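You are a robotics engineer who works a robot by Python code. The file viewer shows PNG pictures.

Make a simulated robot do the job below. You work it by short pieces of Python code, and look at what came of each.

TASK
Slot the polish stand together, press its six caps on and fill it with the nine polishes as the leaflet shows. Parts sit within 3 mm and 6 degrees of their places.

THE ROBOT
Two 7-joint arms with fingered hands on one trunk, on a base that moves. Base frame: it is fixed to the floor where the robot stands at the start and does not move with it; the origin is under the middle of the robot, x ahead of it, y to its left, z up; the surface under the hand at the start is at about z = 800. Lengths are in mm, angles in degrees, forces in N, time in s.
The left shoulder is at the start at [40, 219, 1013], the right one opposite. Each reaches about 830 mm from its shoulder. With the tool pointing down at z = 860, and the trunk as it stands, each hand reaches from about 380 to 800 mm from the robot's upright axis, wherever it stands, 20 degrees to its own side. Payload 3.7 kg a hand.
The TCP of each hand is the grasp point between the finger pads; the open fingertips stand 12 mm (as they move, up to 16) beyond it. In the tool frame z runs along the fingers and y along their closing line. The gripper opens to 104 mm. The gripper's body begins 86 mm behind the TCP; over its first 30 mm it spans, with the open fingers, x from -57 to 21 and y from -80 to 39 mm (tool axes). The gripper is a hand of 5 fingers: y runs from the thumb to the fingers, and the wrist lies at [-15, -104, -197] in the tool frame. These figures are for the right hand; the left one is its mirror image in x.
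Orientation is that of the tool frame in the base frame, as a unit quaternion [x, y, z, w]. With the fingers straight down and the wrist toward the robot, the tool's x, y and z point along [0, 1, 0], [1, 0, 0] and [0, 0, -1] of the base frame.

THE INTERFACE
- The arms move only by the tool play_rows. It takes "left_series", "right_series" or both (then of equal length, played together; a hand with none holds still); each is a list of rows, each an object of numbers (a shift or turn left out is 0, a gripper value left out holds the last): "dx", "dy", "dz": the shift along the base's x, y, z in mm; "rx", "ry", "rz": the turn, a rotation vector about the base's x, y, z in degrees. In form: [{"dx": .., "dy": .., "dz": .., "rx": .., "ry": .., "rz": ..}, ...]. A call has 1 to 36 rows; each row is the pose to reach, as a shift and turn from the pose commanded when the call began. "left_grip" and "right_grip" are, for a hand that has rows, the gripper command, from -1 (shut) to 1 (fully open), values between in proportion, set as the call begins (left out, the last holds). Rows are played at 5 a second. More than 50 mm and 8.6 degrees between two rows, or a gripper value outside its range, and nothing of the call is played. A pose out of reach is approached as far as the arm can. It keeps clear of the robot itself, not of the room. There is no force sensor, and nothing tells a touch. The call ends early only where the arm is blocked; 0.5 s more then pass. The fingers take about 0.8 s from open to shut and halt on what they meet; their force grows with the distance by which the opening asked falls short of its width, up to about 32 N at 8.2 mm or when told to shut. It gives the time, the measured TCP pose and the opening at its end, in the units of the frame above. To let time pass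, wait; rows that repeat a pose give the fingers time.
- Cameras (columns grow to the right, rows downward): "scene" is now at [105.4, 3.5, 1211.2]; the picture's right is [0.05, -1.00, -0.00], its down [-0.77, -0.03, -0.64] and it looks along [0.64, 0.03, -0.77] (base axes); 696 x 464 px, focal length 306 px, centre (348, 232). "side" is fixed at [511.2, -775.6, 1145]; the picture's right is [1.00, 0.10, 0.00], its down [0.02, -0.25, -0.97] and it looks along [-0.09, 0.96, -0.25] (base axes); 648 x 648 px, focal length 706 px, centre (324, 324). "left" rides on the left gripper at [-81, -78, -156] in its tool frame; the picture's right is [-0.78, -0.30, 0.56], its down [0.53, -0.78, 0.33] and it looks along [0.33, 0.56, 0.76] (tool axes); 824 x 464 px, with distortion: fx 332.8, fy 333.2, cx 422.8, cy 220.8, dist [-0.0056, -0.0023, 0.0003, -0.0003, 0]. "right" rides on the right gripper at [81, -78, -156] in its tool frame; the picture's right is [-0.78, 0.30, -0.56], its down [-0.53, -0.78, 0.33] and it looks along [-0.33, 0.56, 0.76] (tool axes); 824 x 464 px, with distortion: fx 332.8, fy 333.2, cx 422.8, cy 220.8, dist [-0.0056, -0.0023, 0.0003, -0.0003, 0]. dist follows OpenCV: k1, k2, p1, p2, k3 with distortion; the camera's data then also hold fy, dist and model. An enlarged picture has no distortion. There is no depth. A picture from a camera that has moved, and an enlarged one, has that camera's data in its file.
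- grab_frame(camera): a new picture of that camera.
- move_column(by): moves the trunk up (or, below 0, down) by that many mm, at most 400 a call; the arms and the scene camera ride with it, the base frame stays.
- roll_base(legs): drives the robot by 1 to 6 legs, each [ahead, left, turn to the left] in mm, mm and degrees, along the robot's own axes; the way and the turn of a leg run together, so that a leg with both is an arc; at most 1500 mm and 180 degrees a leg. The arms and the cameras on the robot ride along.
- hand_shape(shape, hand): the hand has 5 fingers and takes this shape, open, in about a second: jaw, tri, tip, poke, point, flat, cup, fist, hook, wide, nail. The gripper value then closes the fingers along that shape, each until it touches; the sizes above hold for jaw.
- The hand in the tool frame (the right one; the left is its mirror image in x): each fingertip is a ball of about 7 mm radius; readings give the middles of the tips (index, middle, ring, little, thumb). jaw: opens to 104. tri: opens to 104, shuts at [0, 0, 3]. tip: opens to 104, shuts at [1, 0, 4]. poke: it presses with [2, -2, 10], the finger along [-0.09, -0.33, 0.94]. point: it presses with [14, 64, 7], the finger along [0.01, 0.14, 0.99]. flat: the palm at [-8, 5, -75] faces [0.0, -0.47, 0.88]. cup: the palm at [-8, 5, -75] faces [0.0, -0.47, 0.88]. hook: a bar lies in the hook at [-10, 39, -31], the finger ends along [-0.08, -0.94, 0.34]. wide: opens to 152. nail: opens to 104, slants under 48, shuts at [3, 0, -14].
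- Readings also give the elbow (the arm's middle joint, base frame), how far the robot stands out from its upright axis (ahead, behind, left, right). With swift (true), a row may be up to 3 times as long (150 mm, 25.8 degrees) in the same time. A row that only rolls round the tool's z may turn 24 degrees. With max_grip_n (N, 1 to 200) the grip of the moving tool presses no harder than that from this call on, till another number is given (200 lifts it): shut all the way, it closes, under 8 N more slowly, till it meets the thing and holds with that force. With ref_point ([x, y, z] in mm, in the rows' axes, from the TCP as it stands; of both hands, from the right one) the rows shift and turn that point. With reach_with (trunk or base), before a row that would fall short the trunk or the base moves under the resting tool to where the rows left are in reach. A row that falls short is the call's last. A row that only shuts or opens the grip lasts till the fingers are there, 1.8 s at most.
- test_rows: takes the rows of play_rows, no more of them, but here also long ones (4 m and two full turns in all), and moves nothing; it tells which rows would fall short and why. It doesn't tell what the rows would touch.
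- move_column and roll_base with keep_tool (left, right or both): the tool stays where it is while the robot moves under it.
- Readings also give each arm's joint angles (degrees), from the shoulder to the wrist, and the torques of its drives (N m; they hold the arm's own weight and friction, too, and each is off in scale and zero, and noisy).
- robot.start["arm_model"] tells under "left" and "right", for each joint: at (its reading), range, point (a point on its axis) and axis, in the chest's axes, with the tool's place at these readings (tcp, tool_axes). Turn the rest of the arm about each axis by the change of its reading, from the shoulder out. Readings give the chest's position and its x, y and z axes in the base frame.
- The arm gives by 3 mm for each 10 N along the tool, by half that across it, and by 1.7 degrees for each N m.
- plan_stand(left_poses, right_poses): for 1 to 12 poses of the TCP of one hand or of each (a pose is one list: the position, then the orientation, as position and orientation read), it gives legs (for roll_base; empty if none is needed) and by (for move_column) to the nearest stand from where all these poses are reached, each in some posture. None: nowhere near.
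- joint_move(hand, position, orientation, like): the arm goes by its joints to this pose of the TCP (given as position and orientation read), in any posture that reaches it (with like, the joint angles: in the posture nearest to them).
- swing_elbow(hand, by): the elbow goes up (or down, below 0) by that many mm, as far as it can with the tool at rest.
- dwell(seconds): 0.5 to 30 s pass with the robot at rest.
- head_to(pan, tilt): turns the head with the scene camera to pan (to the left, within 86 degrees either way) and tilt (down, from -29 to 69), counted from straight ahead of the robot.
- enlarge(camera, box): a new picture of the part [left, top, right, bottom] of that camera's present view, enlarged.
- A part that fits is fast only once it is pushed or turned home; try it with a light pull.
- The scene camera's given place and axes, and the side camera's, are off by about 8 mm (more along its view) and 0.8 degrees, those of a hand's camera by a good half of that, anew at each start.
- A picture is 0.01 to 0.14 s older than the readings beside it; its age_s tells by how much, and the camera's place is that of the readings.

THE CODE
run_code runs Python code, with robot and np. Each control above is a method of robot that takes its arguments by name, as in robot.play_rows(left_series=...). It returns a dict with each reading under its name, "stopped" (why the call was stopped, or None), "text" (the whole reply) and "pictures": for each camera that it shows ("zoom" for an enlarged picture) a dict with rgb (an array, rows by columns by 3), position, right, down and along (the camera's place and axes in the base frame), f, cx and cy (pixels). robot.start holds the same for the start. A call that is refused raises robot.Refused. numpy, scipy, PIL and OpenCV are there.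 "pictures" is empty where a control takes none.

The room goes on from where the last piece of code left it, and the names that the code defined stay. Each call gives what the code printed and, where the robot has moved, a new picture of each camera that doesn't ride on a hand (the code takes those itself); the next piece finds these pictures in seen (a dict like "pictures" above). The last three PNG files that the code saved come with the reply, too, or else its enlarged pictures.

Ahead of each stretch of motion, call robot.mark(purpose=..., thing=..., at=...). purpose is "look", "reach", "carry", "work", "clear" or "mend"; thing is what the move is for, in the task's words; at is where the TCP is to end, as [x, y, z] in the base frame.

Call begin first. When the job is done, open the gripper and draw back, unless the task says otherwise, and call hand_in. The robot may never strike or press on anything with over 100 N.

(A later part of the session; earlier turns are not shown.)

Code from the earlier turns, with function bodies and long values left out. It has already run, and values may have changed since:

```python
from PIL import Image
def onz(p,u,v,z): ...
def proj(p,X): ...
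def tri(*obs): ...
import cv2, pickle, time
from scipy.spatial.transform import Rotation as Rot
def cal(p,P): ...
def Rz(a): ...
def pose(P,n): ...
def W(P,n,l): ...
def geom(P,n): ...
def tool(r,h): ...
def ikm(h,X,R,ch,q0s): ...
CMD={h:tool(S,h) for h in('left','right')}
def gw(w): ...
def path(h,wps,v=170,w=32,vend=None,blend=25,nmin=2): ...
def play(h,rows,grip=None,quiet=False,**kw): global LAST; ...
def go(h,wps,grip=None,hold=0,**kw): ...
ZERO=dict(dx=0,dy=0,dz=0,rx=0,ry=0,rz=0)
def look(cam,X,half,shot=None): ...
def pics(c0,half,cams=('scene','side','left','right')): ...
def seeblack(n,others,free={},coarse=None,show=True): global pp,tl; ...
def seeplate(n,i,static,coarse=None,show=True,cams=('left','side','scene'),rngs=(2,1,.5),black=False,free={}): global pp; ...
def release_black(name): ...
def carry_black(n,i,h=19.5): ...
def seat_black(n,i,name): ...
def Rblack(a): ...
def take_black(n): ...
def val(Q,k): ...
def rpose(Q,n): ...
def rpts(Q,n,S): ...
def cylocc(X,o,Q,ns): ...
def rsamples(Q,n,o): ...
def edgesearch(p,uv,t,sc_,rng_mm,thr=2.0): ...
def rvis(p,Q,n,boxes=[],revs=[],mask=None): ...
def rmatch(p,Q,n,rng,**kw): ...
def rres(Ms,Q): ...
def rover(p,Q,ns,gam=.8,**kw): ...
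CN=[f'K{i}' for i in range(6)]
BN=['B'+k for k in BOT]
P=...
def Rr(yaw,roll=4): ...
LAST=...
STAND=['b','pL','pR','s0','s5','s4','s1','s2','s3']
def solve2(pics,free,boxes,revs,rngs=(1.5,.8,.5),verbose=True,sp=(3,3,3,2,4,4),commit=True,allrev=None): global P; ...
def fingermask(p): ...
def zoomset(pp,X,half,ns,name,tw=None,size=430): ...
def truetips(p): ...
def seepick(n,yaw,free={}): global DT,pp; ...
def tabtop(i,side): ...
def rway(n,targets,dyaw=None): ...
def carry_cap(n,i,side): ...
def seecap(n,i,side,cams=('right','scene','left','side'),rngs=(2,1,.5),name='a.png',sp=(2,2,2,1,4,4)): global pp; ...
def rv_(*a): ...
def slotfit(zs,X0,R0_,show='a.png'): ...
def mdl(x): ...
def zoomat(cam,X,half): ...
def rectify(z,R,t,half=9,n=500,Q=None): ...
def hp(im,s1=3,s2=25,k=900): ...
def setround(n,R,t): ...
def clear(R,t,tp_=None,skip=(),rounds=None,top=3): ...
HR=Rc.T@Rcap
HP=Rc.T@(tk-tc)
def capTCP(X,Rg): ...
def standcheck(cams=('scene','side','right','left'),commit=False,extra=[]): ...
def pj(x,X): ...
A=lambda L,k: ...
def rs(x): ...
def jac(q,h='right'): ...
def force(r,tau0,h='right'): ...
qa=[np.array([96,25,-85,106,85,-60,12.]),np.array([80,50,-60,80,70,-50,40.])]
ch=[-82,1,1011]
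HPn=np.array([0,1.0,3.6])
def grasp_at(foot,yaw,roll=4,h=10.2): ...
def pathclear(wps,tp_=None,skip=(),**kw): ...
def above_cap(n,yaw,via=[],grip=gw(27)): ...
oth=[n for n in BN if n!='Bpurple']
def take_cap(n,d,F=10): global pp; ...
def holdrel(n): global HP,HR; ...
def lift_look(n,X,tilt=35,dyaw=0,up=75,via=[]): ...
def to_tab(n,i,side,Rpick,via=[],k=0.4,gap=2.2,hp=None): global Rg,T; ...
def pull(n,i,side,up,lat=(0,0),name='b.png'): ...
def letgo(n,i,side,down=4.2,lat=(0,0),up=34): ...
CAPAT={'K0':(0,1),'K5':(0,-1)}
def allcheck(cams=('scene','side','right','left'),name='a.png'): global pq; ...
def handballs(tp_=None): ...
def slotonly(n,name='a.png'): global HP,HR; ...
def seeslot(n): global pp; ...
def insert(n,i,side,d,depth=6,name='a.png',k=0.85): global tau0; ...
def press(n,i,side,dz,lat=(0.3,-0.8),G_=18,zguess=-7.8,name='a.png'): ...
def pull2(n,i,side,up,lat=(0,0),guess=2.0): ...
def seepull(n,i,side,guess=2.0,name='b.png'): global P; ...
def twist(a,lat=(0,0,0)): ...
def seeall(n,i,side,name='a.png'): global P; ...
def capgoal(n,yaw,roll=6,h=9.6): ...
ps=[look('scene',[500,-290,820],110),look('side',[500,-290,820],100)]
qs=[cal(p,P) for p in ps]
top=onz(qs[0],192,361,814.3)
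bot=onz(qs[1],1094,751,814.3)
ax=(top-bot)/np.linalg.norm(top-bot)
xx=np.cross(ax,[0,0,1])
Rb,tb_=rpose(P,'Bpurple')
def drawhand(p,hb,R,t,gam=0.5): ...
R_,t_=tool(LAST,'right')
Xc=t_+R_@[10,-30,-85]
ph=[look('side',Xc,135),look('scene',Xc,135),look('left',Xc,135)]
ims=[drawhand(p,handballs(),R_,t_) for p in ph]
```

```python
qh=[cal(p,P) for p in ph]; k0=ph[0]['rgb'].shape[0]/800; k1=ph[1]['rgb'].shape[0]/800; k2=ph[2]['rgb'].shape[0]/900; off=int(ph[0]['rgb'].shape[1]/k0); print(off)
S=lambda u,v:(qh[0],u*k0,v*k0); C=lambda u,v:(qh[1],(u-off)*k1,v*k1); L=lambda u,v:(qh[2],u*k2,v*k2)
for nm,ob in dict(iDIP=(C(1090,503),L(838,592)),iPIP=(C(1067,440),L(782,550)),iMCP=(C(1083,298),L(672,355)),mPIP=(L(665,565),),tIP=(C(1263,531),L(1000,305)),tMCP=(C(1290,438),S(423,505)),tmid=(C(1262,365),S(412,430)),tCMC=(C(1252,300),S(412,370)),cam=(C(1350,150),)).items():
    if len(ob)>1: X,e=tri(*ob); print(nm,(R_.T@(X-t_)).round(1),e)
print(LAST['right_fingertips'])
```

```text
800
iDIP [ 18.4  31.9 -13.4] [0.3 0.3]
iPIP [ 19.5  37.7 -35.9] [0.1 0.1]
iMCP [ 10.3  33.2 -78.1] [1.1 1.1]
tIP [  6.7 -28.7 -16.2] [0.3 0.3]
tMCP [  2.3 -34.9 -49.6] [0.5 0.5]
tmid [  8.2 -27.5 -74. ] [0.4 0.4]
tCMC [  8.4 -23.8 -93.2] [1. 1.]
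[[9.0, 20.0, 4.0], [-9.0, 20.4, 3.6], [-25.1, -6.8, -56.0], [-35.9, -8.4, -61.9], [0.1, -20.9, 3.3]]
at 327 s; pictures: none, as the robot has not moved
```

```python
def handballs(tp_=None):
    tp_=np.array(LAST['right_fingertips'] if tp_ is None else tp_,float); pts=[]
    def chain(J,ns):
        J=np.array(J,float); o=[]
        for a,b,n in zip(J[:-1],J[1:],ns): o+=[a+(b-a)*u for u in np.arange(n)/n]
        return o+[J[-1]]
    for j,x0,ex in((0,10.3,0),(1,-9.3,1)):
        a=tp_[j]; dy=a[1]-20; J=[[a[0],a[1],a[2],7.4],[x0,32+ex+dy*.79,-13.4-dy*.15,7.9],[x0+.5,37.7+ex+dy*.52,-36-dy*.2,9.2],[x0,33+ex,-78,10.5]]; pts+=chain(J,(4,4,3))
    a=tp_[4]; dy=a[1]+21; pts+=chain([[a[0],a[1],a[2],8.4],[0,-28.7+dy*.8,-16,8.6],[2.3,-35+dy*.45,-49.6,10.8],[6,-28+dy*.2,-74,15],[8,-24,-93,14]],(4,4,2,1))
    pts+=[[x,y,-41,10] for x in(-30,-47) for y in(-6,7,20)]+[[x,30,z,10] for x in(-28,-46) for z in(-58,-75)]
    pts+=[[85,-85,-165,27],[50,-90,-180,22],[-15,-104,-197,48],[-15,-40,-120,33],[-15,-70,-155,38],[-3,8,-95,22],[-33,8,-92,22]]
    return np.array(pts)
def clear(R,t,tp_=None,skip=(),rounds=None,top=3,extra=None):
    hb=handballs(tp_)
    if extra is not None: hb=np.vstack([hb,extra])
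    X=hb[:,:3]@R.T+t; out=[(round(float((X[:,2]-800-hb[:,3]).min()),1),'table',int((X[:,2]-hb[:,3]).argmin()))] if 'table' not in skip else []
    for n in STAND:
        if n in skip: continue
        Rn,tn=pose(P,n); L=(X-tn)@Rn; B=geom(P,n)[1]
        d=np.maximum(np.maximum(B[None,:,0::2]-L[:,None],L[:,None]-B[None,:,1::2]),0); d=np.linalg.norm(d,axis=-1).min(1)-hb[:,3]
        out.append((round(float(d.min()),1),n,int(d.argmin())))
    things=[(n,*rpose(P,n),[(9,0,14)] if n in CN else [(14.3,-1,36),(9.8,36,52),(9.0,52,67)]) for n in (CN+BN if rounds is None else rounds) if n not in skip]
    things+=[('arm',np.eye(3),np.array([491,y,800.]),[(20,0,58),(7,58,68)]) for y in(-303,-311,-320)]+[('ring',np.eye(3),np.array([577,-313,800.]),[(33,0,14)]),('disc',np.eye(3),np.array([340,-335,800.]),[(62,0,14),(10,0,30)])]
    for n,Rn,c,so in things:
        Lc=(X-c)@Rn; rr=np.linalg.norm(Lc[:,:2],axis=1); h=Lc[:,2]
        d=np.min([np.hypot(np.maximum(rr-r_,0),np.maximum(np.maximum(h-z1,z0-h),0)) for r_,z0,z1 in so],0)-hb[:,3]
        out.append((round(float(d.min()),1),n,int(d.argmin())))
    return sorted(out)[:top]
def tips_at(w): return [[8.8,w-1,3.7],[-9,w-1,3.6],[-25,-7,-56],[-36,-8,-62],[0,-w-0.5,3.0]]
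def hole(i,j): return W(P,['s1','s2','s3'][i],[0,j*P['hs'],-20.0+1.1])   # model foot of a seated bottle
Rb,tb_=rpose(P,'Bpurple'); ax=Rb[:,2]; gp=tb_+ax*53.3; yawb=np.degrees(np.arctan2(ax[1],ax[0]))-90
def Rlie(al,pit): return Rot.from_rotvec(np.radians(pit)*ax).as_matrix()@Rr(yawb,al)
for al in(0,10,20,30):
    for pit in(0,10,18):
        R=Rlie(al,pit); g=gp-R@[0,0,3.5]
        print(al,pit,'z',R[:,2].round(2),clear(R,g,tips_at(19),skip=['Bpurple','Bblue','Bteal'],top=3),round(ikm('right',g,R,ch,qa)[0]))
```

```text
0 0 z [ 0.  0. -1.] [(6.2, 'table', 24), (8.8, 'arm', 31), (16.4, 'arm', 31)] 46
0 10 z [-0.11 -0.14 -0.98] [(3.4, 'table', 0), (14.2, 'arm', 30), (22.1, 'arm', 30)] 40
0 18 z [-0.19 -0.25 -0.95] [(1.0, 'table', 0), (17.3, 'arm', 28), (25.3, 'arm', 28)] 36
10 0 z [ 0.14 -0.11 -0.98] [(5.0, 'table', 0), (12.7, 'Bpink', 33), (14.8, 'arm', 28)] 51
10 10 z [ 0.03 -0.24 -0.97] [(1.9, 'table', 0), (16.5, 'Bpink', 33), (17.2, 'arm', 28)] 45
10 18 z [-0.05 -0.35 -0.94] [(-0.5, 'table', 0), (18.9, 'arm', 24), (20.4, 'Bpink', 32)] 40
20 0 z [ 0.27 -0.21 -0.94] [(1.3, 'Bpink', 33), (3.5, 'table', 0), (17.3, 'arm', 27)] 49
20 10 z [ 0.17 -0.34 -0.93] [(0.4, 'table', 0), (6.0, 'Bpink', 33), (18.4, 'arm', 24)] 47
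20 18 z [ 0.1  -0.44 -0.89] [(-1.9, 'table', 0), (11.7, 'Bpink', 32), (19.0, 'arm', 24)] 42
30 0 z [ 0.4  -0.3  -0.87] [(-10.0, 'Bpink', 33), (2.1, 'table', 0), (18.2, 'arm', 24)] 42
30 10 z [ 0.31 -0.42 -0.85] [(-4.3, 'Bpink', 33), (-0.9, 'table', 0), (18.5, 'arm', 24)] 46
30 18 z [ 0.23 -0.52 -0.82] [(-3.2, 'table', 0), (2.4, 'Bpink', 33), (19.0, 'arm', 24)] 43
at 327 s; pictures: none, as the robot has not moved
```

```python
print(ch,qa)
print({k:v for k,v in LAST.items() if k not in('text','pictures')})
for c in ['scene','side','right']:
    r=robot.grab_frame(camera=c); Image.fromarray(r['pictures'][c]['rgb']).save(f'{c}.png')
```

```text
[-82, 1, 1011] [array([ 96.,  25., -85., 106.,  85., -60.,  12.]), array([ 80.,  50., -60.,  80.,  70., -50.,  40.])]
{'stopped': None, 'time_s': 326.9, 'left_position': [420.9, 206.3, 1021.9], 'left_orientation': [0.924, 0.382, -0.003, 0.0], 'left_width': 67.9, 'left_shape': 'tri', 'left_fingertips': [[-9.3, 40.4, 4.0], [8.6, 40.8, 4.4], [25.0, -7.2, -55.2], [36.5, -8.2, -62.3], [-0.3, -42.1, 3.0]], 'left_joint angles': [103.1, 50.6, -69.1, 91.2, 100.5, -83.6, 0.0], 'left_joint torques': [17.81, -1.99, 7.01, -1.3, -0.14, 1.03, 0.07], 'left_elbow': [166.6, 452.3, 1069.5], 'right_position': [436.6, 49.9, 960.9], 'right_orientation': [0.209, 0.977, 0.02, 0.044], 'right_width': 27.2, 'right_shape': 'tri', 'right_fingertips': [[9.0, 20.0, 4.0], [-9.0, 20.4, 3.6], [-25.1, -6.8, -56.0], [-35.9, -8.4, -61.9], [0.1, -20.9, 3.3]], 'right_joint angles': [99.1, 18.7, -76.7, 82.9, 92.8, -66.7, -0.9], 'right_joint torques': [16.31, -0.16, 6.23, -0.68, 0.01, 0.75, -0.02], 'right_elbow': [257.1, -302.5, 1063.5], "right joints allow a turn about the tool's z of": [140.0, -70.0], 'trunk travel left (down, up)': [-249.0, 223.0], 'robot x, y, heading':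 [-87.1, -2.0, 0.1], 'stands out': [580.0, 419.0, 528.0, 372.0], 'chest position': [-81.8, 2.2, 1011.5], 'chest axes': [[1.0, -0.001, -0.0019], [0.001, 1.0, -0.0012], [0.0019, 0.0012, 1.0]], 'head pan, tilt': [2.6, 50.1]}
at 327 s; pictures: scene.png, side.png, right.png
```

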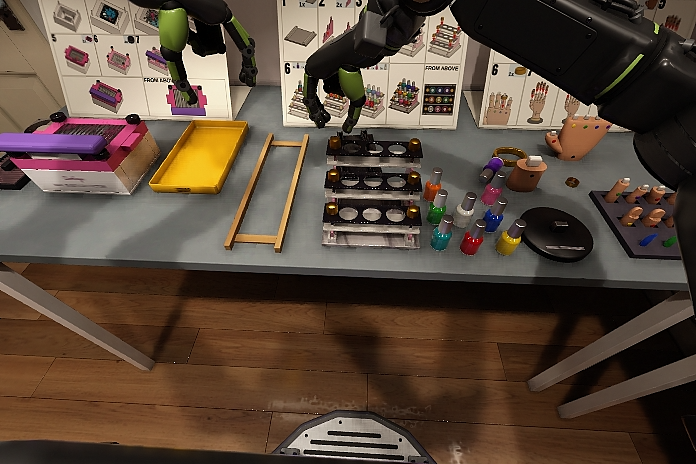

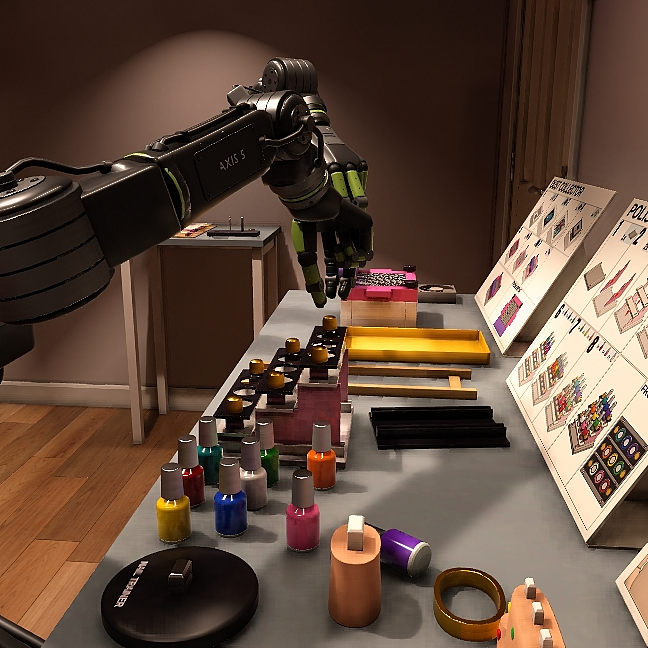

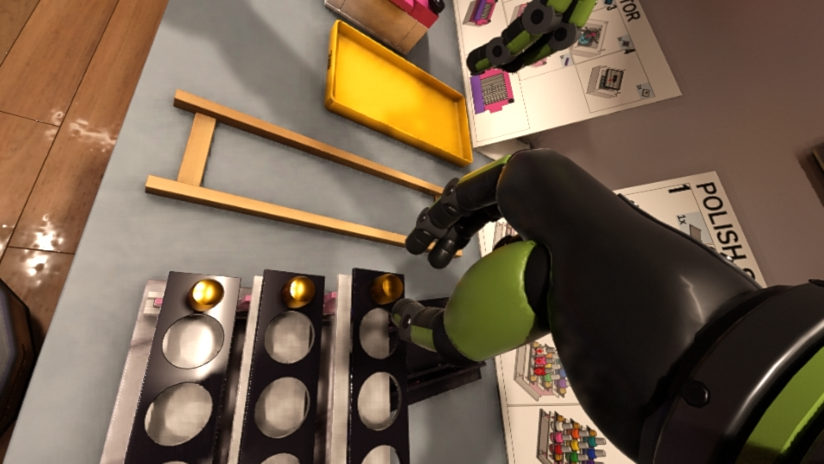

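```python
r=robot.enlarge(camera='scene',box=[380,55,470,130]); Image.fromarray(r['pictures']['zoom']['rgb']).save('a.png')
r=robot.enlarge(camera='side',box=[560,390,648,520]); Image.fromarray(r['pictures']['zoom']['rgb']).save('b.png')
for n in BN: print(n,rpose(P,n)[1].round(1),P.get(n+'rx'),P.get(n+'ry'))
for i in range(3):
    for j in (1,0,-1): print(i,j,hole(i,j).round(1))
print(HPn, CAPAT)
```

```text
Borange [ 447.2 -127.4  801.1] None None
Bpurple [ 542.  -273.6  814.1] -54.65634427281329 -71.5017812997593
Bpink [ 442.2 -237.1  801.1] None None
Bgreen [ 389.3 -127.4  801.1] None None
Bwhite [ 384.7 -173.7  801.1] None None
Bblue [ 375.3 -220.9  801.1] None None
Bteal [ 331.3 -127.4  801.1] None None
Bred [ 324.3 -175.6  801.1] None None
Byellow [ 327.6 -235.7  801.1] None None
0 1 [346.9  26.4 836.3]
0 0 [346.9 -11.5 836.3]
0 -1 [346.9 -49.5 836.3]
1 1 [393.3  26.4 866.2]
1 0 [393.1 -11.6 866.2]
1 -1 [393.  -49.6 866.3]
2 1 [439.5  26.2 896.2]
2 0 [439.5 -11.7 896.3]
2 -1 [439.4 -49.7 896.3]
[0.  1.  3.6] {'K0': (0, 1), 'K5': (0, -1), 'K1': (1, 1), 'K2': (1, -1), 'K4': (2, -1), 'K3': (2, 1)}
at 327 s; pictures: a.png, b.png
```

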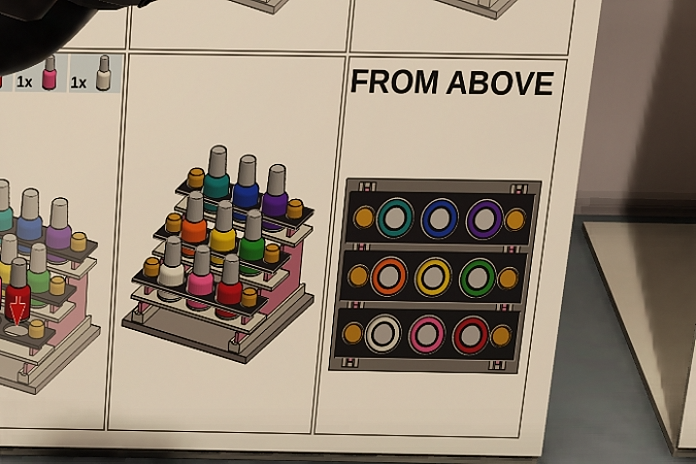

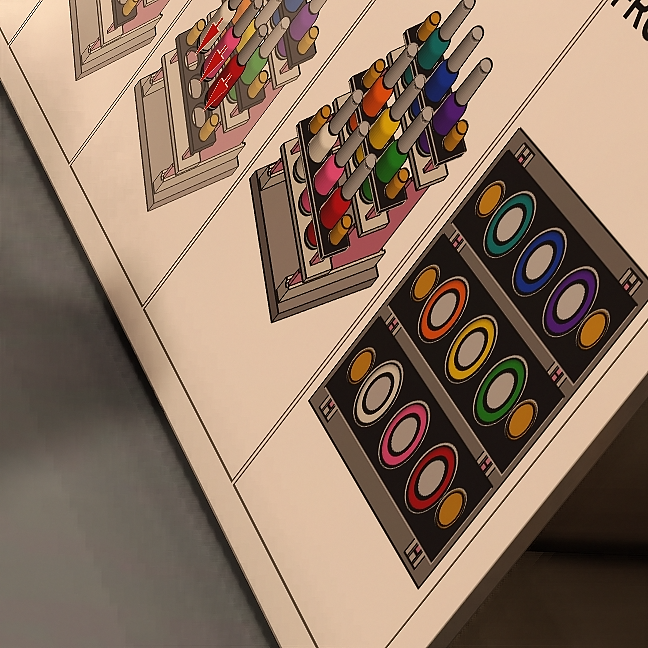

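```python
ft=rpose(P,'Bteal')[1]
for yaw in (0,30,45,60,75,90,105):
    for roll in (4,12):
        t,R=grasp_at(ft,yaw,roll,60)
        b=ikm('right',t,R,ch,qa)
        t2,R2=grasp_at(hole(2,1),yaw,roll,60)
        b2=ikm('right',t2,R2,ch,qa)
        print(yaw,roll,clear(R,t,tips_at(22),skip=('Bteal',),top=2),round(b[0],1),'|',clear(R2,t2,tips_at(22),skip=('Bteal',),top=2),round(b2[0],1))
print(Rr(90,0).round(2))
```

```text
0 4 [(12.6, 'Bgreen', 16), (18.1, 's2', 6)] 12.6 | [(23.5, 'K3', 0), (30.1, 'pL', 0)] 31.4
0 12 [(12.6, 'Bgreen', 16), (13.5, 's2', 7)] 14.7 | [(22.5, 'K3', 0), (29.2, 'pL', 0)] 27.5
30 4 [(10.7, 'K5', 4), (12.4, 's2', 6)] 13.2 | [(18.6, 'K3', 0), (24.8, 'pL', 0)] 40.9
30 12 [(8.2, 'K5', 4), (12.0, 's1', 2)] 11.1 | [(17.5, 'K3', 0), (23.7, 'pL', 0)] 38.1
45 4 [(6.0, 'K5', 4), (10.2, 's1', 1)] 16.3 | [(17.7, 'K3', 0), (23.3, 'pL', 0)] 43.4
45 12 [(3.9, 'K5', 4), (9.3, 's1', 1)] 12.4 | [(16.5, 'K3', 0), (22.2, 'pL', 0)] 41.7
60 4 [(5.9, 'K5', 4), (8.8, 'Bred', 26)] 21.0 | [(17.7, 'K3', 0), (23.0, 'pL', 0)] 43.7
60 12 [(5.1, 'K5', 4), (7.9, 's1', 1)] 15.7 | [(16.4, 'K3', 0), (21.8, 'pL', 0)] 43.8
75 4 [(5.0, 'Bred', 26), (7.5, 'K5', 16)] 26.8 | [(17.7, 'K3', 0), (23.0, 'pL', 0)] 41.8
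75 12 [(5.4, 'Bred', 26), (7.6, 'K5', 16)] 20.6 | [(16.5, 'K3', 0), (21.8, 'pL', 0)] 44.1
90 4 [(4.8, 'Bred', 26), (6.2, 'K5', 16)] 33.1 | [(17.8, 'K3', 0), (23.4, 'pL', 0)] 36.4
90 12 [(4.4, 'Bred', 26), (7.7, 'K5', 16)] 26.6 | [(16.5, 'K3', 0), (22.2, 'pL', 0)] 41.6
105 4 [(8.3, 'Bred', 26), (9.6, 'K5', 16)] 36.9 | [(18.7, 'K3', 0), (24.3, 'pL', 12)] 28.8
105 12 [(6.9, 'Bred', 27), (10.5, 's1', 13)] 33.2 | [(17.5, 'K3', 0), (23.7, 'pL', 0)] 35.3
[[-1.  0.  0.]
 [ 0.  1.  0.]
 [ 0.  0. -1.]]
at 327 s; pictures: none, as the robot has not moved
```

```python
pq=pics([385,-180,835],110,('scene','side'))
solve2(pq,{n:['x','y'] for n in oth},STAND,[],rngs=(2,1,.6),sp=(2,2,2,1,2,2))
ft=rpose(P,'Bteal')[1]
for yaw in (0,5,10,15,20):
    t,R=grasp_at(ft,yaw,4,60)
    b=ikm('right',t,R,ch,qa)
    print(yaw,clear(R,t,tips_at(23),skip=('Bteal',),top=3),round(b[0],1),b[1].round())
t,R=grasp_at(ft,10,4,60)
wps=[(t+[0,0,62],R),(t,R)]
print(pathclear(wps,tips_at(23),skip=('Bteal',)))
rows=path('right',wps); print(len(rows)); print(robot.test_rows(right_series=rows)['text'])
```

```text
fit {'Borangex': (447.27, 0.05), 'Borangey': (-127.4, 0.08), 'Bpinkx': (442.26, 0.05), 'Bpinky': (-237.19, 0.09), 'Bgreenx': (389.22, 0.06), 'Bgreeny': (-127.37, 0.07), 'Bwhitex': (384.72, 0.05), 'Bwhitey': (-173.7, 0.07), 'Bbluex': (375.24, 0.05), 'Bbluey': (-220.86, 0.08), 'Btealx': (331.24, 0.06), 'Btealy': (-127.4, 0.07), 'Bredx': (324.22, 0.06), 'Bredy': (-175.6, 0.08), 'Byellowx': (327.55, 0.06), 'Byellowy': (-235.66, 0.09)}
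   [('scene', 'st', 209, 0.1), ('side', 'st', 803, 0.13), ('scene', 'Borange', 230, 0.11), ('scene', 'Bpink', 253, 0.1), ('scene', 'Bgreen', 259, 0.08), ('scene', 'Bwhite', 273, 0.1), ('scene', 'Bblue', 253, 0.11), ('scene', 'Bteal', 289, 0.1), ('scene', 'Bred', 287, 0.12), ('scene', 'Byellow', 291, 0.08), ('side', 'Borange', 257, 0.07), ('side', 'Bpink', 284, 0.07), ('side', 'Bgreen', 196, 0.11), ('side', 'Bwhite', 228, 0.08), ('side', 'Bblue', 281, 0.1), ('side', 'Bteal', 190, 0.06), ('side', 'Bred', 213, 0.07), ('side', 'Byellow', 291, 0.1)]
0 [(12.1, 'Bgreen', 16), (18.0, 's2', 6), (22.2, 's1', 0)] 12.6 [ 110.   42. -101.  131.   66.  -85.   89.]
5 [(11.0, 'Bgreen', 16), (15.5, 's2', 6), (20.4, 's1', 0)] 12.2 [108.  45. -98. 132.  65. -84.  83.]
10 [(10.3, 'Bgreen', 16), (13.4, 's2', 6), (18.7, 's1', 1)] 11.9 [105.  47. -95. 132.  65. -82.  77.]
15 [(10.2, 'Bgreen', 16), (11.9, 's2', 6), (17.0, 's1', 1)] 11.9 [103.  49. -92. 132.  65. -80.  70.]
20 [(10.6, 'Bgreen', 16), (11.0, 's2', 6), (15.4, 's1', 1)] 12.1 [100.  51. -90. 132.  66. -78.  63.]
(10.3, 'Bgreen', 16, 12, 13, array([ 330., -127.,  865.]))
13
every row is in reach
right fingertips at the last pose, as now bent (base frame): [[348.0, -116.0, 860.0], [351.0, -133.0, 861.0], [327.0, -150.0, 922.0], [328.0, -160.0, 929.0], [310.0, -132.0, 862.0]]
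at 327 s; pictures: scene, side, 4151_zoom.png, 4152_zoom.png, 4153_zoom.png
```

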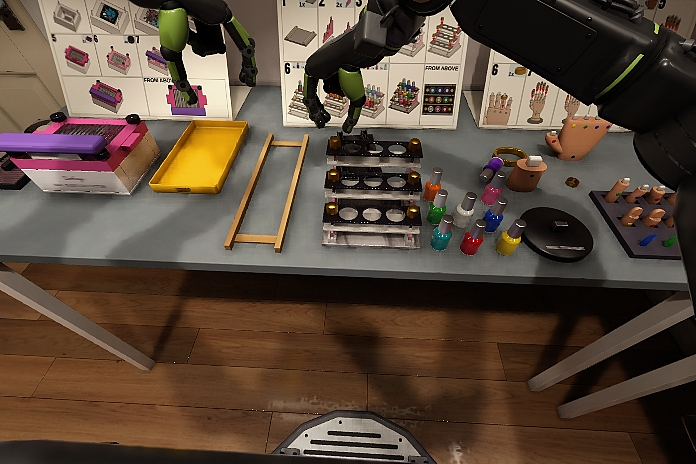

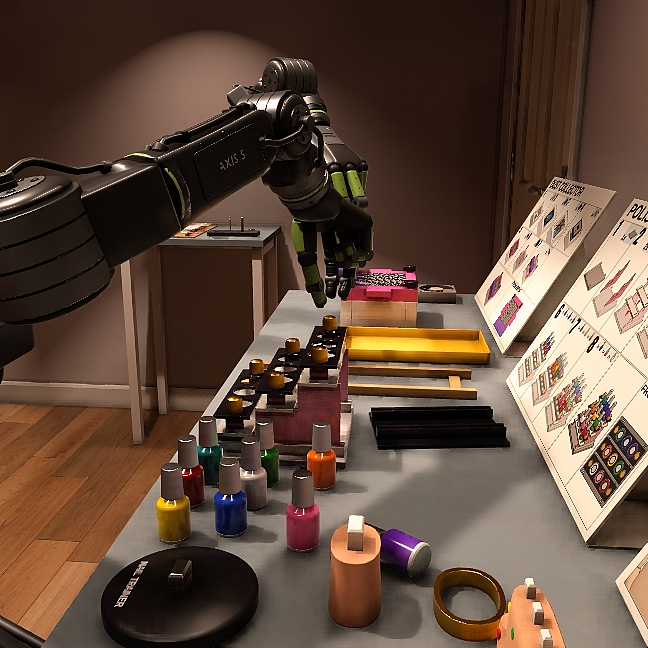

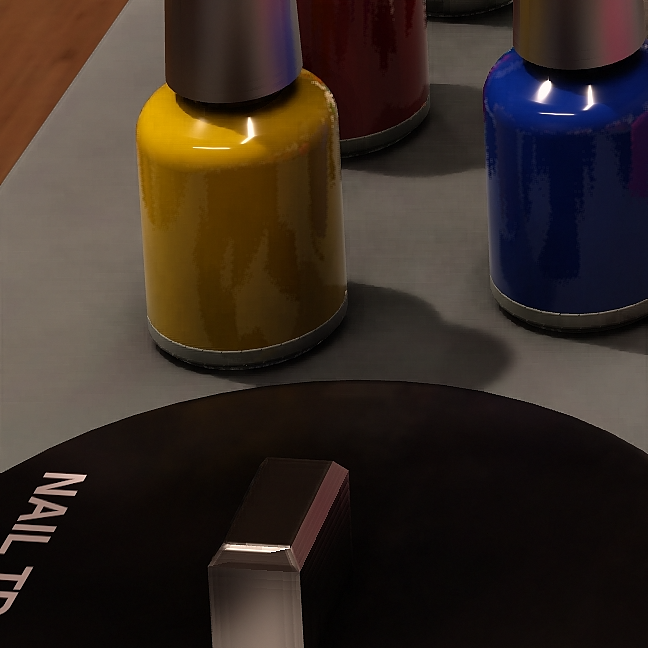

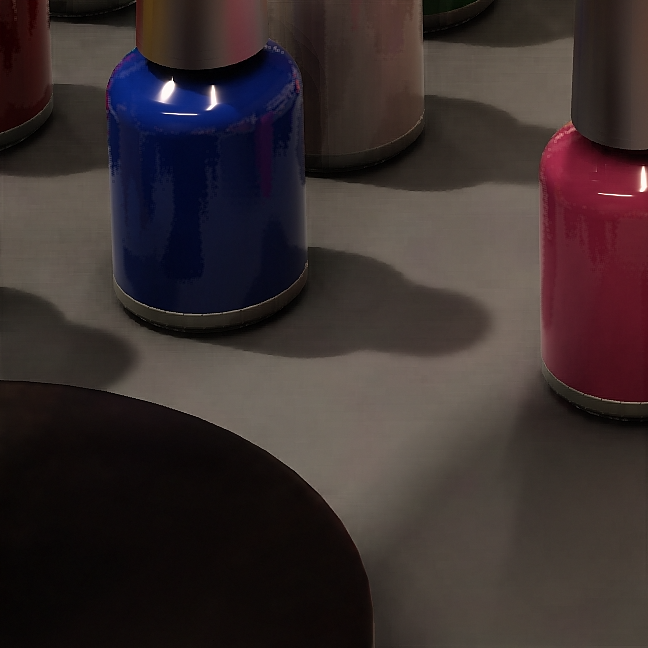

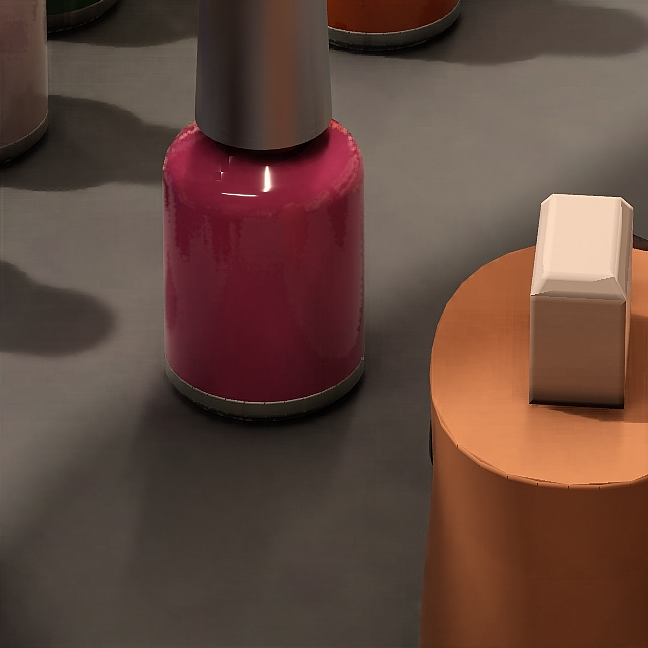

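```python
t,R=grasp_at(ft,10,4,60); TG=(t,R)
robot.mark(purpose='reach',thing='teal polish',at=[float(x) for x in t])
r=go('right',[(t+[0,0,62],R),(t+[0,0,24],R)],grip=gw(32),max_grip_n=10)
pp=pics(ft+[0,0,60],70,('scene','side','right'))
solve2(pp,{},STAND,[n for n in oth],rngs=(2,1,.6))
R_,t_,tp=truetips(pp[2]); print(tp.round(1),ft.round(1)); print(np.array(LAST['right_position'])-CMD['right'][1])
zoomset(pp,ft+[0,0,60],45,['Bteal'],'a.png')
```

```text
right t 329.8 pos [ 330.6 -129.3  888. ] err [ 0.4 -2.  -0.7] rot [-0.07  0.02  0.06] w 32.2 q [104.0, 47.0, -88.0, 131.0, 69.0, -86.0, 74.0] chest [-82.1, 0.7, 1010.8]  
fit {}
   [('scene', 'st', 1517, 0.12), ('side', 'st', 1181, 0.08), ('right', 'st', 1074, 0.09)]
true-cmd [ 0.85 -1.83 -0.47] [-0.11  0.01  0.05]
[[ 352.6 -116.4  883.9]
 [ 355.  -133.9  883.8]
 [ 307.4 -133.   885.5]] [ 331.2 -127.4  801.1]
[ 0.39 -1.98 -0.69]
at 330 s; pictures: scene, side, a.png
```

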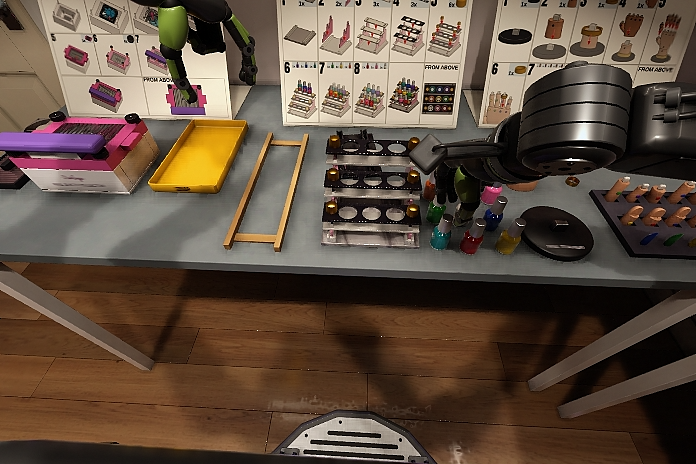

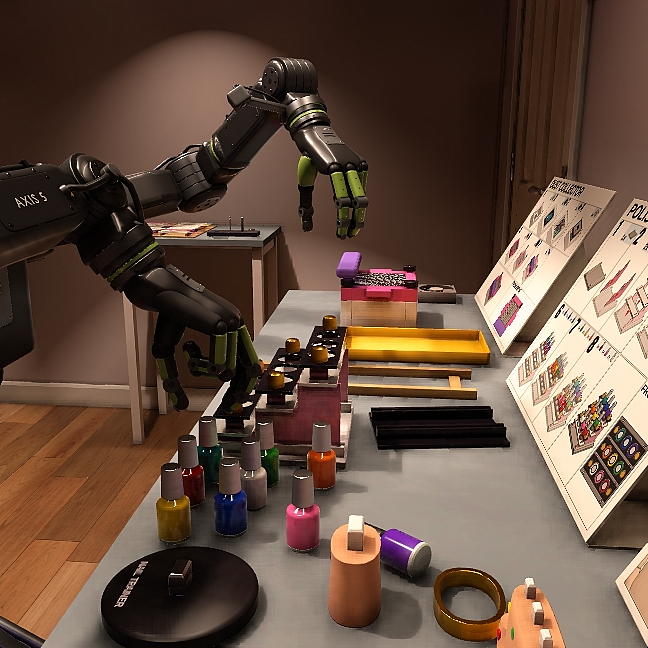

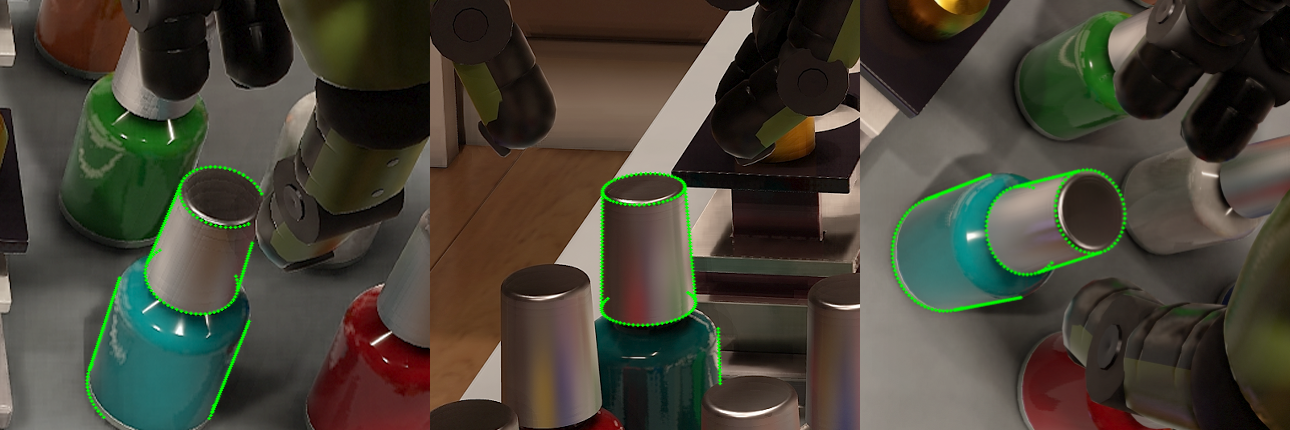

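```python
t=TG[0]+[0.4,0.3,0]
r=go('right',[(t,R)],v=90)
r=play('right',[ZERO],grip=-1,max_grip_n=10)
print(LAST['right_fingertips'])
n='Bteal'
pp=pics(ft+[0,0,45],70,('scene','side','right'))
solve2(pp,{n:['x','y','z','rx','ry']},STAND,[k for k in oth if k!=n],rngs=(2.5,1.2,.6))
R_,t_,tp=truetips(pp[2]); print(tp.round(1))
zoomset(pp,ft+[0,0,45],45,[n],'a.png')
```

```text
right t 330.8 pos [ 330.6 -128.2  864.9] err [-0.  -1.2  0.2] rot [-0.07  0.03  0.23] w 32.2 q [101.0, 47.0, -91.0, 132.0, 64.0, -84.0, 75.0] chest [-82.1, -0.2, 1012.3]  
right t 332.1 pos [ 330.9 -128.5  865.2] err [ 0.3 -1.5  0.5] rot [-0.07  0.02  0.06] w 11.9 q [101.0, 47.0, -91.0, 132.0, 64.0, -84.0, 75.0] chest [-82.0, -0.2, 1012.1]  
[[9.0, 9.0, 4.1], [-9.5, 9.1, 4.0], [-25.1, -6.8, -56.0], [-35.9, -8.4, -61.9], [0.3, -16.6, 2.6]]
fit {'Btealx': (329.73, 0.13), 'Btealy': (-128.6, 0.1), 'Btealz': (801.17, 0.08), 'Btealrx': (-0.73, 0.14), 'Btealry': (-1.27, 0.17)}
   [('scene', 'st', 953, 0.13), ('side', 'st', 1093, 0.09), ('right', 'st', 474, 0.07), ('scene', 'Bteal', 215, 0.12), ('side', 'Bteal', 137, 0.2), ('right', 'Bteal', 213, 0.18)]
true-cmd [-0.2  -1.54 -0.12] [-0.15  0.05  0.01]
[[ 337.8 -118.5  859.8]
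 [ 341.1 -136.6  861.3]
 [ 314.  -131.3  862. ]]
at 332 s; pictures: scene, side, a.png
```

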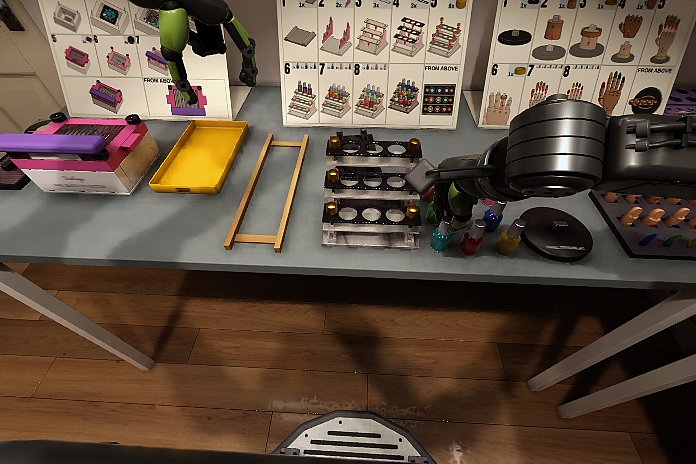

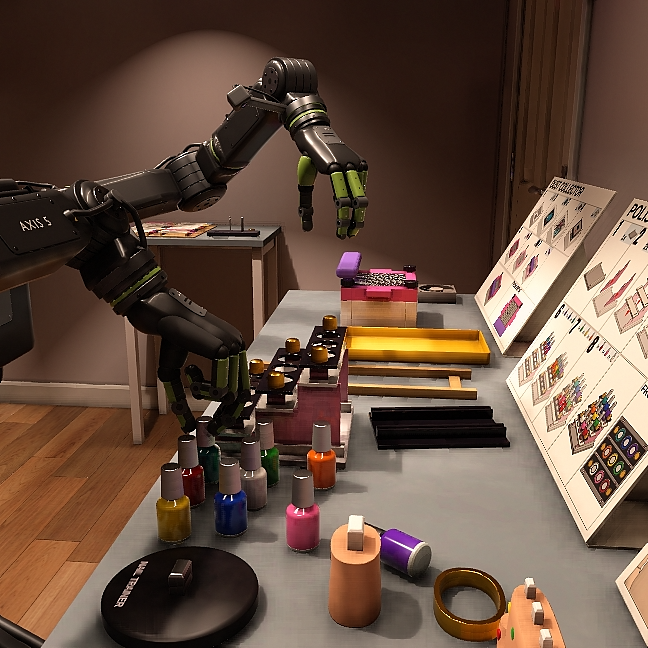

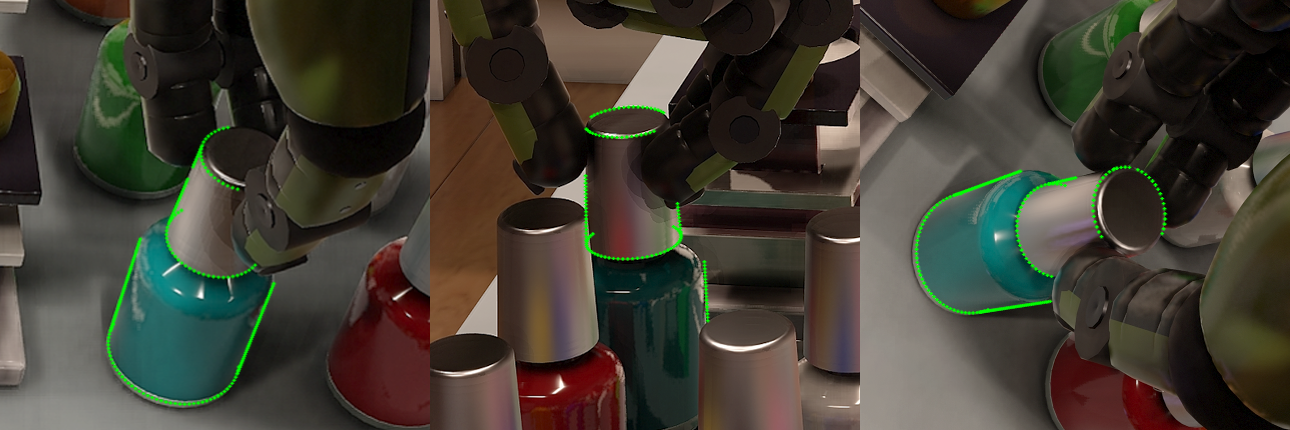

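```python
BOTAT={}
def botballs():
    L=[[12*np.cos(a),12*np.sin(a),z,2.4] for a in np.arange(0,6.28,0.5236) for z in(1.2,12,24,33)]+[[0,0,1.2,2.4],[0,0,46,9.8],[0,0,58,9]]
    L=np.array(L); L[:,:3]=L[:,:3]@HR.T+HP; return L
def pathclear2(wps,n,first=0,last=0,tp_=None,**kw):
    rows=path('right',wps,**kw); R0_,t0=CMD['right']; out=[]
    for k,r_ in enumerate(rows):
        R=rv_(r_['rx'],r_['ry'],r_['rz'])@R0_; t=t0+[r_['dx'],r_['dy'],r_['dz']]
        c=clear(R,t,tp_,skip=(n,'table'),top=1,extra=botballs())[0]; out.append((c[0],c[1],c[2]))
    return out
holdrel(n); print(HP.round(2))
f0=rpose(P,n)[1]; H=hole(2,1); Psave=dict(P)
wps=rway(n,[f0+[0,0,95],[392,-58,932],H+[0,0,44],H+[0,0,26]],dyaw=10)
wps[0]=(CMD['right'][1]+[0,0,95],wps[0][1])
print(pathclear2(wps,n))
print(robot.test_rows(right_series=path('right',wps))['text'][:200])
```

```text
[ 3.03 -1.13 63.47]
[(18.8, 'Bred', 89), (18.9, 'Bred', 89), (24.4, 'Bred', 89), (34.5, 'K5', 61), (27.7, 's2', 57), (17.7, 'K2', 57), (23.3, 's3', 53), (17.9, 's3', 53), (20.1, 's3', 93), (16.4, 'K3', 65), (3.1, 'K3', 65), (3.1, 'K3', 65)]
every row is in reach
right fingertips at the last pose, as now bent (base frame): [[450.0, 37.0, 981.0], [452.0, 19.0, 982.0], [440.0, 4.0, 1043.0], [441.0, -7.0, 1050.0], [425.0, 23.0, 983.0]]
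at 332 s; pictures: scene, side
```

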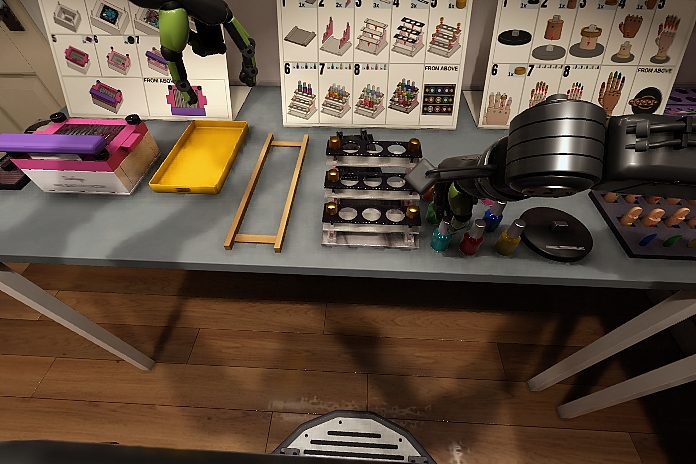

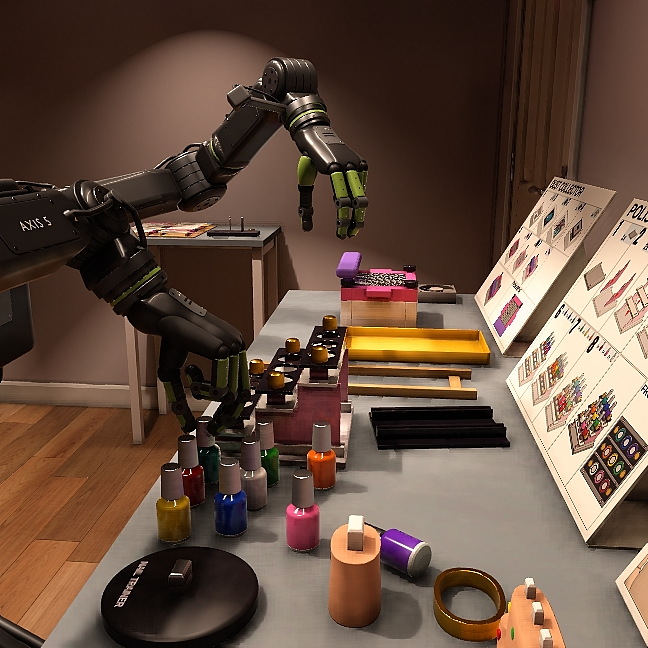

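```python
P=dict(Psave)
wps=rway(n,[f0+[0,0,95],[392,-58,935],H+[0,-1,46],H+[0,-1,26]],dyaw=10)
wps[0]=(CMD['right'][1]+[0,0,95],wps[0][1])
robot.mark(purpose='carry',thing='teal polish',at=[float(x) for x in wps[-1][0]+[0,1,-26]])
r=go('right',wps)
def meas(n,ij,cams=('scene','side','right','left'),rngs=(3,1.5,.8,.5),plate=True,name='a.png'):
    global pp
    X=rpose(P,n)[1]; pp=pics(X+[0,0,15],75,cams)
    fr={n:['x','y','z','rx','ry']}
    pl=PL[ij[0]]
    if plate: fr[pl]=['x','y']
    solve2(pp,fr,STAND,[k for k in CN+list(BOTAT) if k!=n],rngs=rngs)
    off=rpose(P,n)[1]-hole2(*ij); err=np.array(LAST['right_position'])-CMD['right'][1]
    print('off',off.round(2),'tilt',round(P[n+'rx'],2),round(P[n+'ry'],2),'err',err.round(2),'w',LAST['right_width'])
    zoomset(pp,rpose(P,n)[1]+[0,0,25],48,[n],name,size=380)
    return off,err
PL={}
for k in('s0','s4','s5'):
    x=pose(P,k)[1]; PL[int(round((x[0]-347)/46))]=k
print(PL,{k:pose(P,k)[1].round(1) for k in('s0','s4','s5','s1','s2','s3')})
```

```text
right t 334.9 pos [442.1  25.9 985.1] err [ 0.3 -0.1 -0.6] rot [0.14 0.05 0.02] w 7.4 q [111.0, 12.0, -85.0, 85.0, 76.0, -87.0, 62.0] chest [-82.1, 1.2, 1011.0]  
{0: 's0', 2: 's4', 1: 's5'} {'s0': array([347.4, -11.3, 835.5]), 's4': array([438.9, -11.6, 895.3]), 's5': array([392.8, -11.3, 865.4]), 's1': array([346.9, -11.5, 855.2]), 's2': array([393.2, -11.6, 885.1]), 's3': array([439.5, -11.7, 915.2])}
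at 335 s; pictures: scene, side
```

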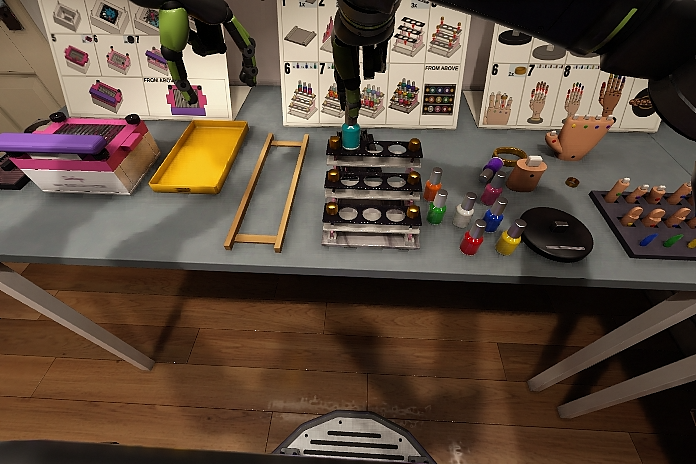

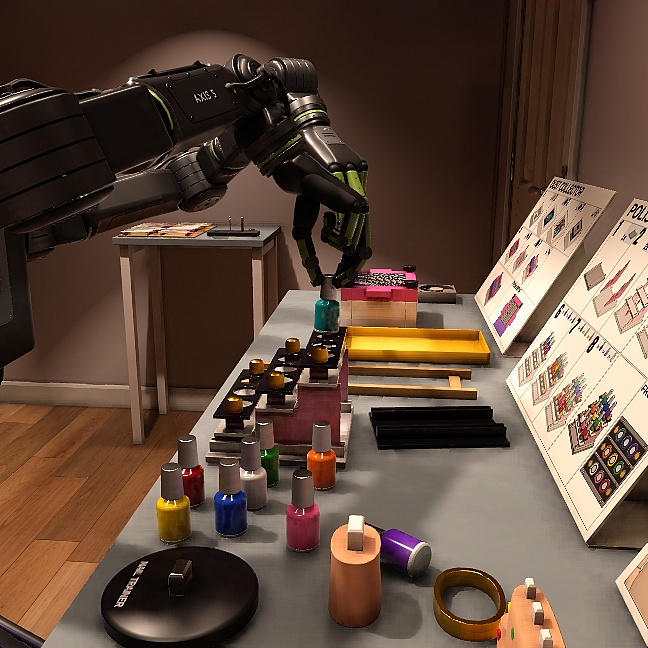

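```python
PL={0:'s1',1:'s2',2:'s3'}; hole2=hole
print(LAST['right_fingertips'])
pp=pics(rpose(P,n)[1]+[0,0,30],75,('scene','side','right','left'))
zoomset(pp,rpose(P,n)[1]+[0,0,35],55,[n],'a.png',size=450)
```

```text
[[9.0, 9.0, 4.1], [-9.5, 7.9, 3.6], [-25.1, -3.7, -65.2], [-37.1, -5.2, -71.0], [-0.4, -15.0, 3.2]]
at 335 s; pictures: a.png
```

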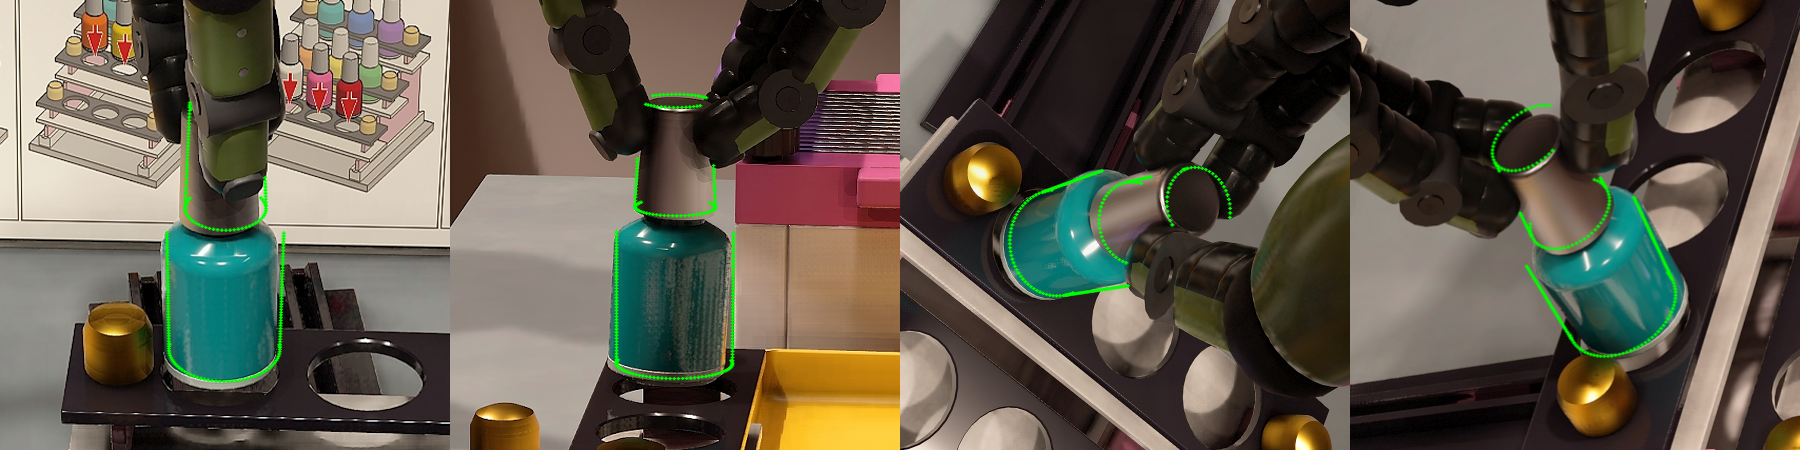

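```python
P[n+'z']-=2; P[n+'x']-=2; P[n+'y']+=1; P[n+'ry']=2
off,err=meas(n,(2,1))
```

```text
fit {'Btealx': (437.17, 0.08), 'Btealy': (26.41, 0.08), 'Btealz': (920.75, 0.07), 'Btealrx': (-0.85, 0.12), 'Btealry': (2.9, 0.14), 's3x': (439.59, 0.04), 's3y': (-11.68, 0.08)}
   [('scene', 's3', 150, 0.14), ('scene', 'st', 398, 0.1), ('side', 's3', 190, 0.08), ('side', 'st', 515, 0.08), ('right', 's3', 145, 0.08), ('right', 'st', 616, 0.09), ('left', 's3', 156, 0.09), ('left', 'st', 620, 0.09), ('scene', 'Bteal', 226, 0.13), ('side', 'Bteal', 227, 0.12), ('right', 'Bteal', 214, 0.1), ('left', 'Bteal', 225, 0.1)]
off [-2.35  0.14 24.5 ] tilt -0.85 2.9 err [ 0.34 -0.09 -0.65] w 7.4
at 335 s; pictures: a.png
```

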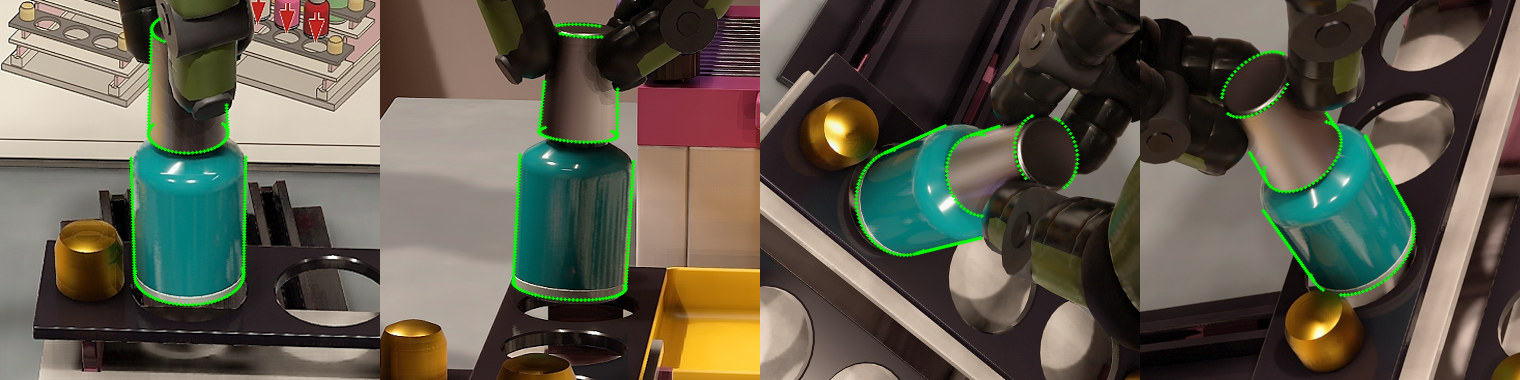

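```python
H=hole(2,1); c=np.array([err[0],err[1],err[2]])*0.5
wps=rway(n,[H+c+[0,0,23.5],H+c+[0,0,15]],dyaw=None if False else np.degrees(np.arctan2(CMD['right'][0][1,1],CMD['right'][0][0,1])))
print([w[0].round(1) for w in wps],CMD['right'][1].round(1))
r=go('right',wps,v=25,w=10,blend=2)
off,err=meas(n,(2,1))
```

```text
[array([441. ,  24.8, 984.6]), array([441. ,  24.8, 976.1])] [441.8  26.  985.7]
right t 336.2 pos [440.   24.7 975.2] err [-1.  -0.1 -0.9] rot [ 0.09  0.34 -0.06] w 7.4 q [110.0, 14.0, -86.0, 90.0, 73.0, -85.0, 65.0] chest [-82.1, 1.4, 1011.0]  
fit {'Btealx': (438.61, 0.13), 'Btealy': (25.74, 0.13), 'Btealz': (910.58, 0.12), 'Btealrx': (-0.11, 0.17), 'Btealry': (-0.07, 0.2), 's3x': (439.38, 0.04), 's3y': (-11.77, 0.09)}
   [('scene', 's3', 148, 0.14), ('scene', 'st', 407, 0.09), ('side', 's3', 187, 0.1), ('side', 'st', 595, 0.09), ('right', 's3', 138, 0.12), ('right', 'st', 543, 0.07), ('left', 's3', 135, 0.13), ('left', 'st', 594, 0.1), ('scene', 'Bteal', 163, 0.2), ('side', 'Bteal', 169, 0.2), ('right', 'Bteal', 152, 0.12), ('left', 'Bteal', 173, 0.13)]
off [-0.7  -0.43 14.33] tilt -0.11 -0.07 err [-0.98 -0.14 -0.86] w 7.4
at 336 s; pictures: scene, side, a.png
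```

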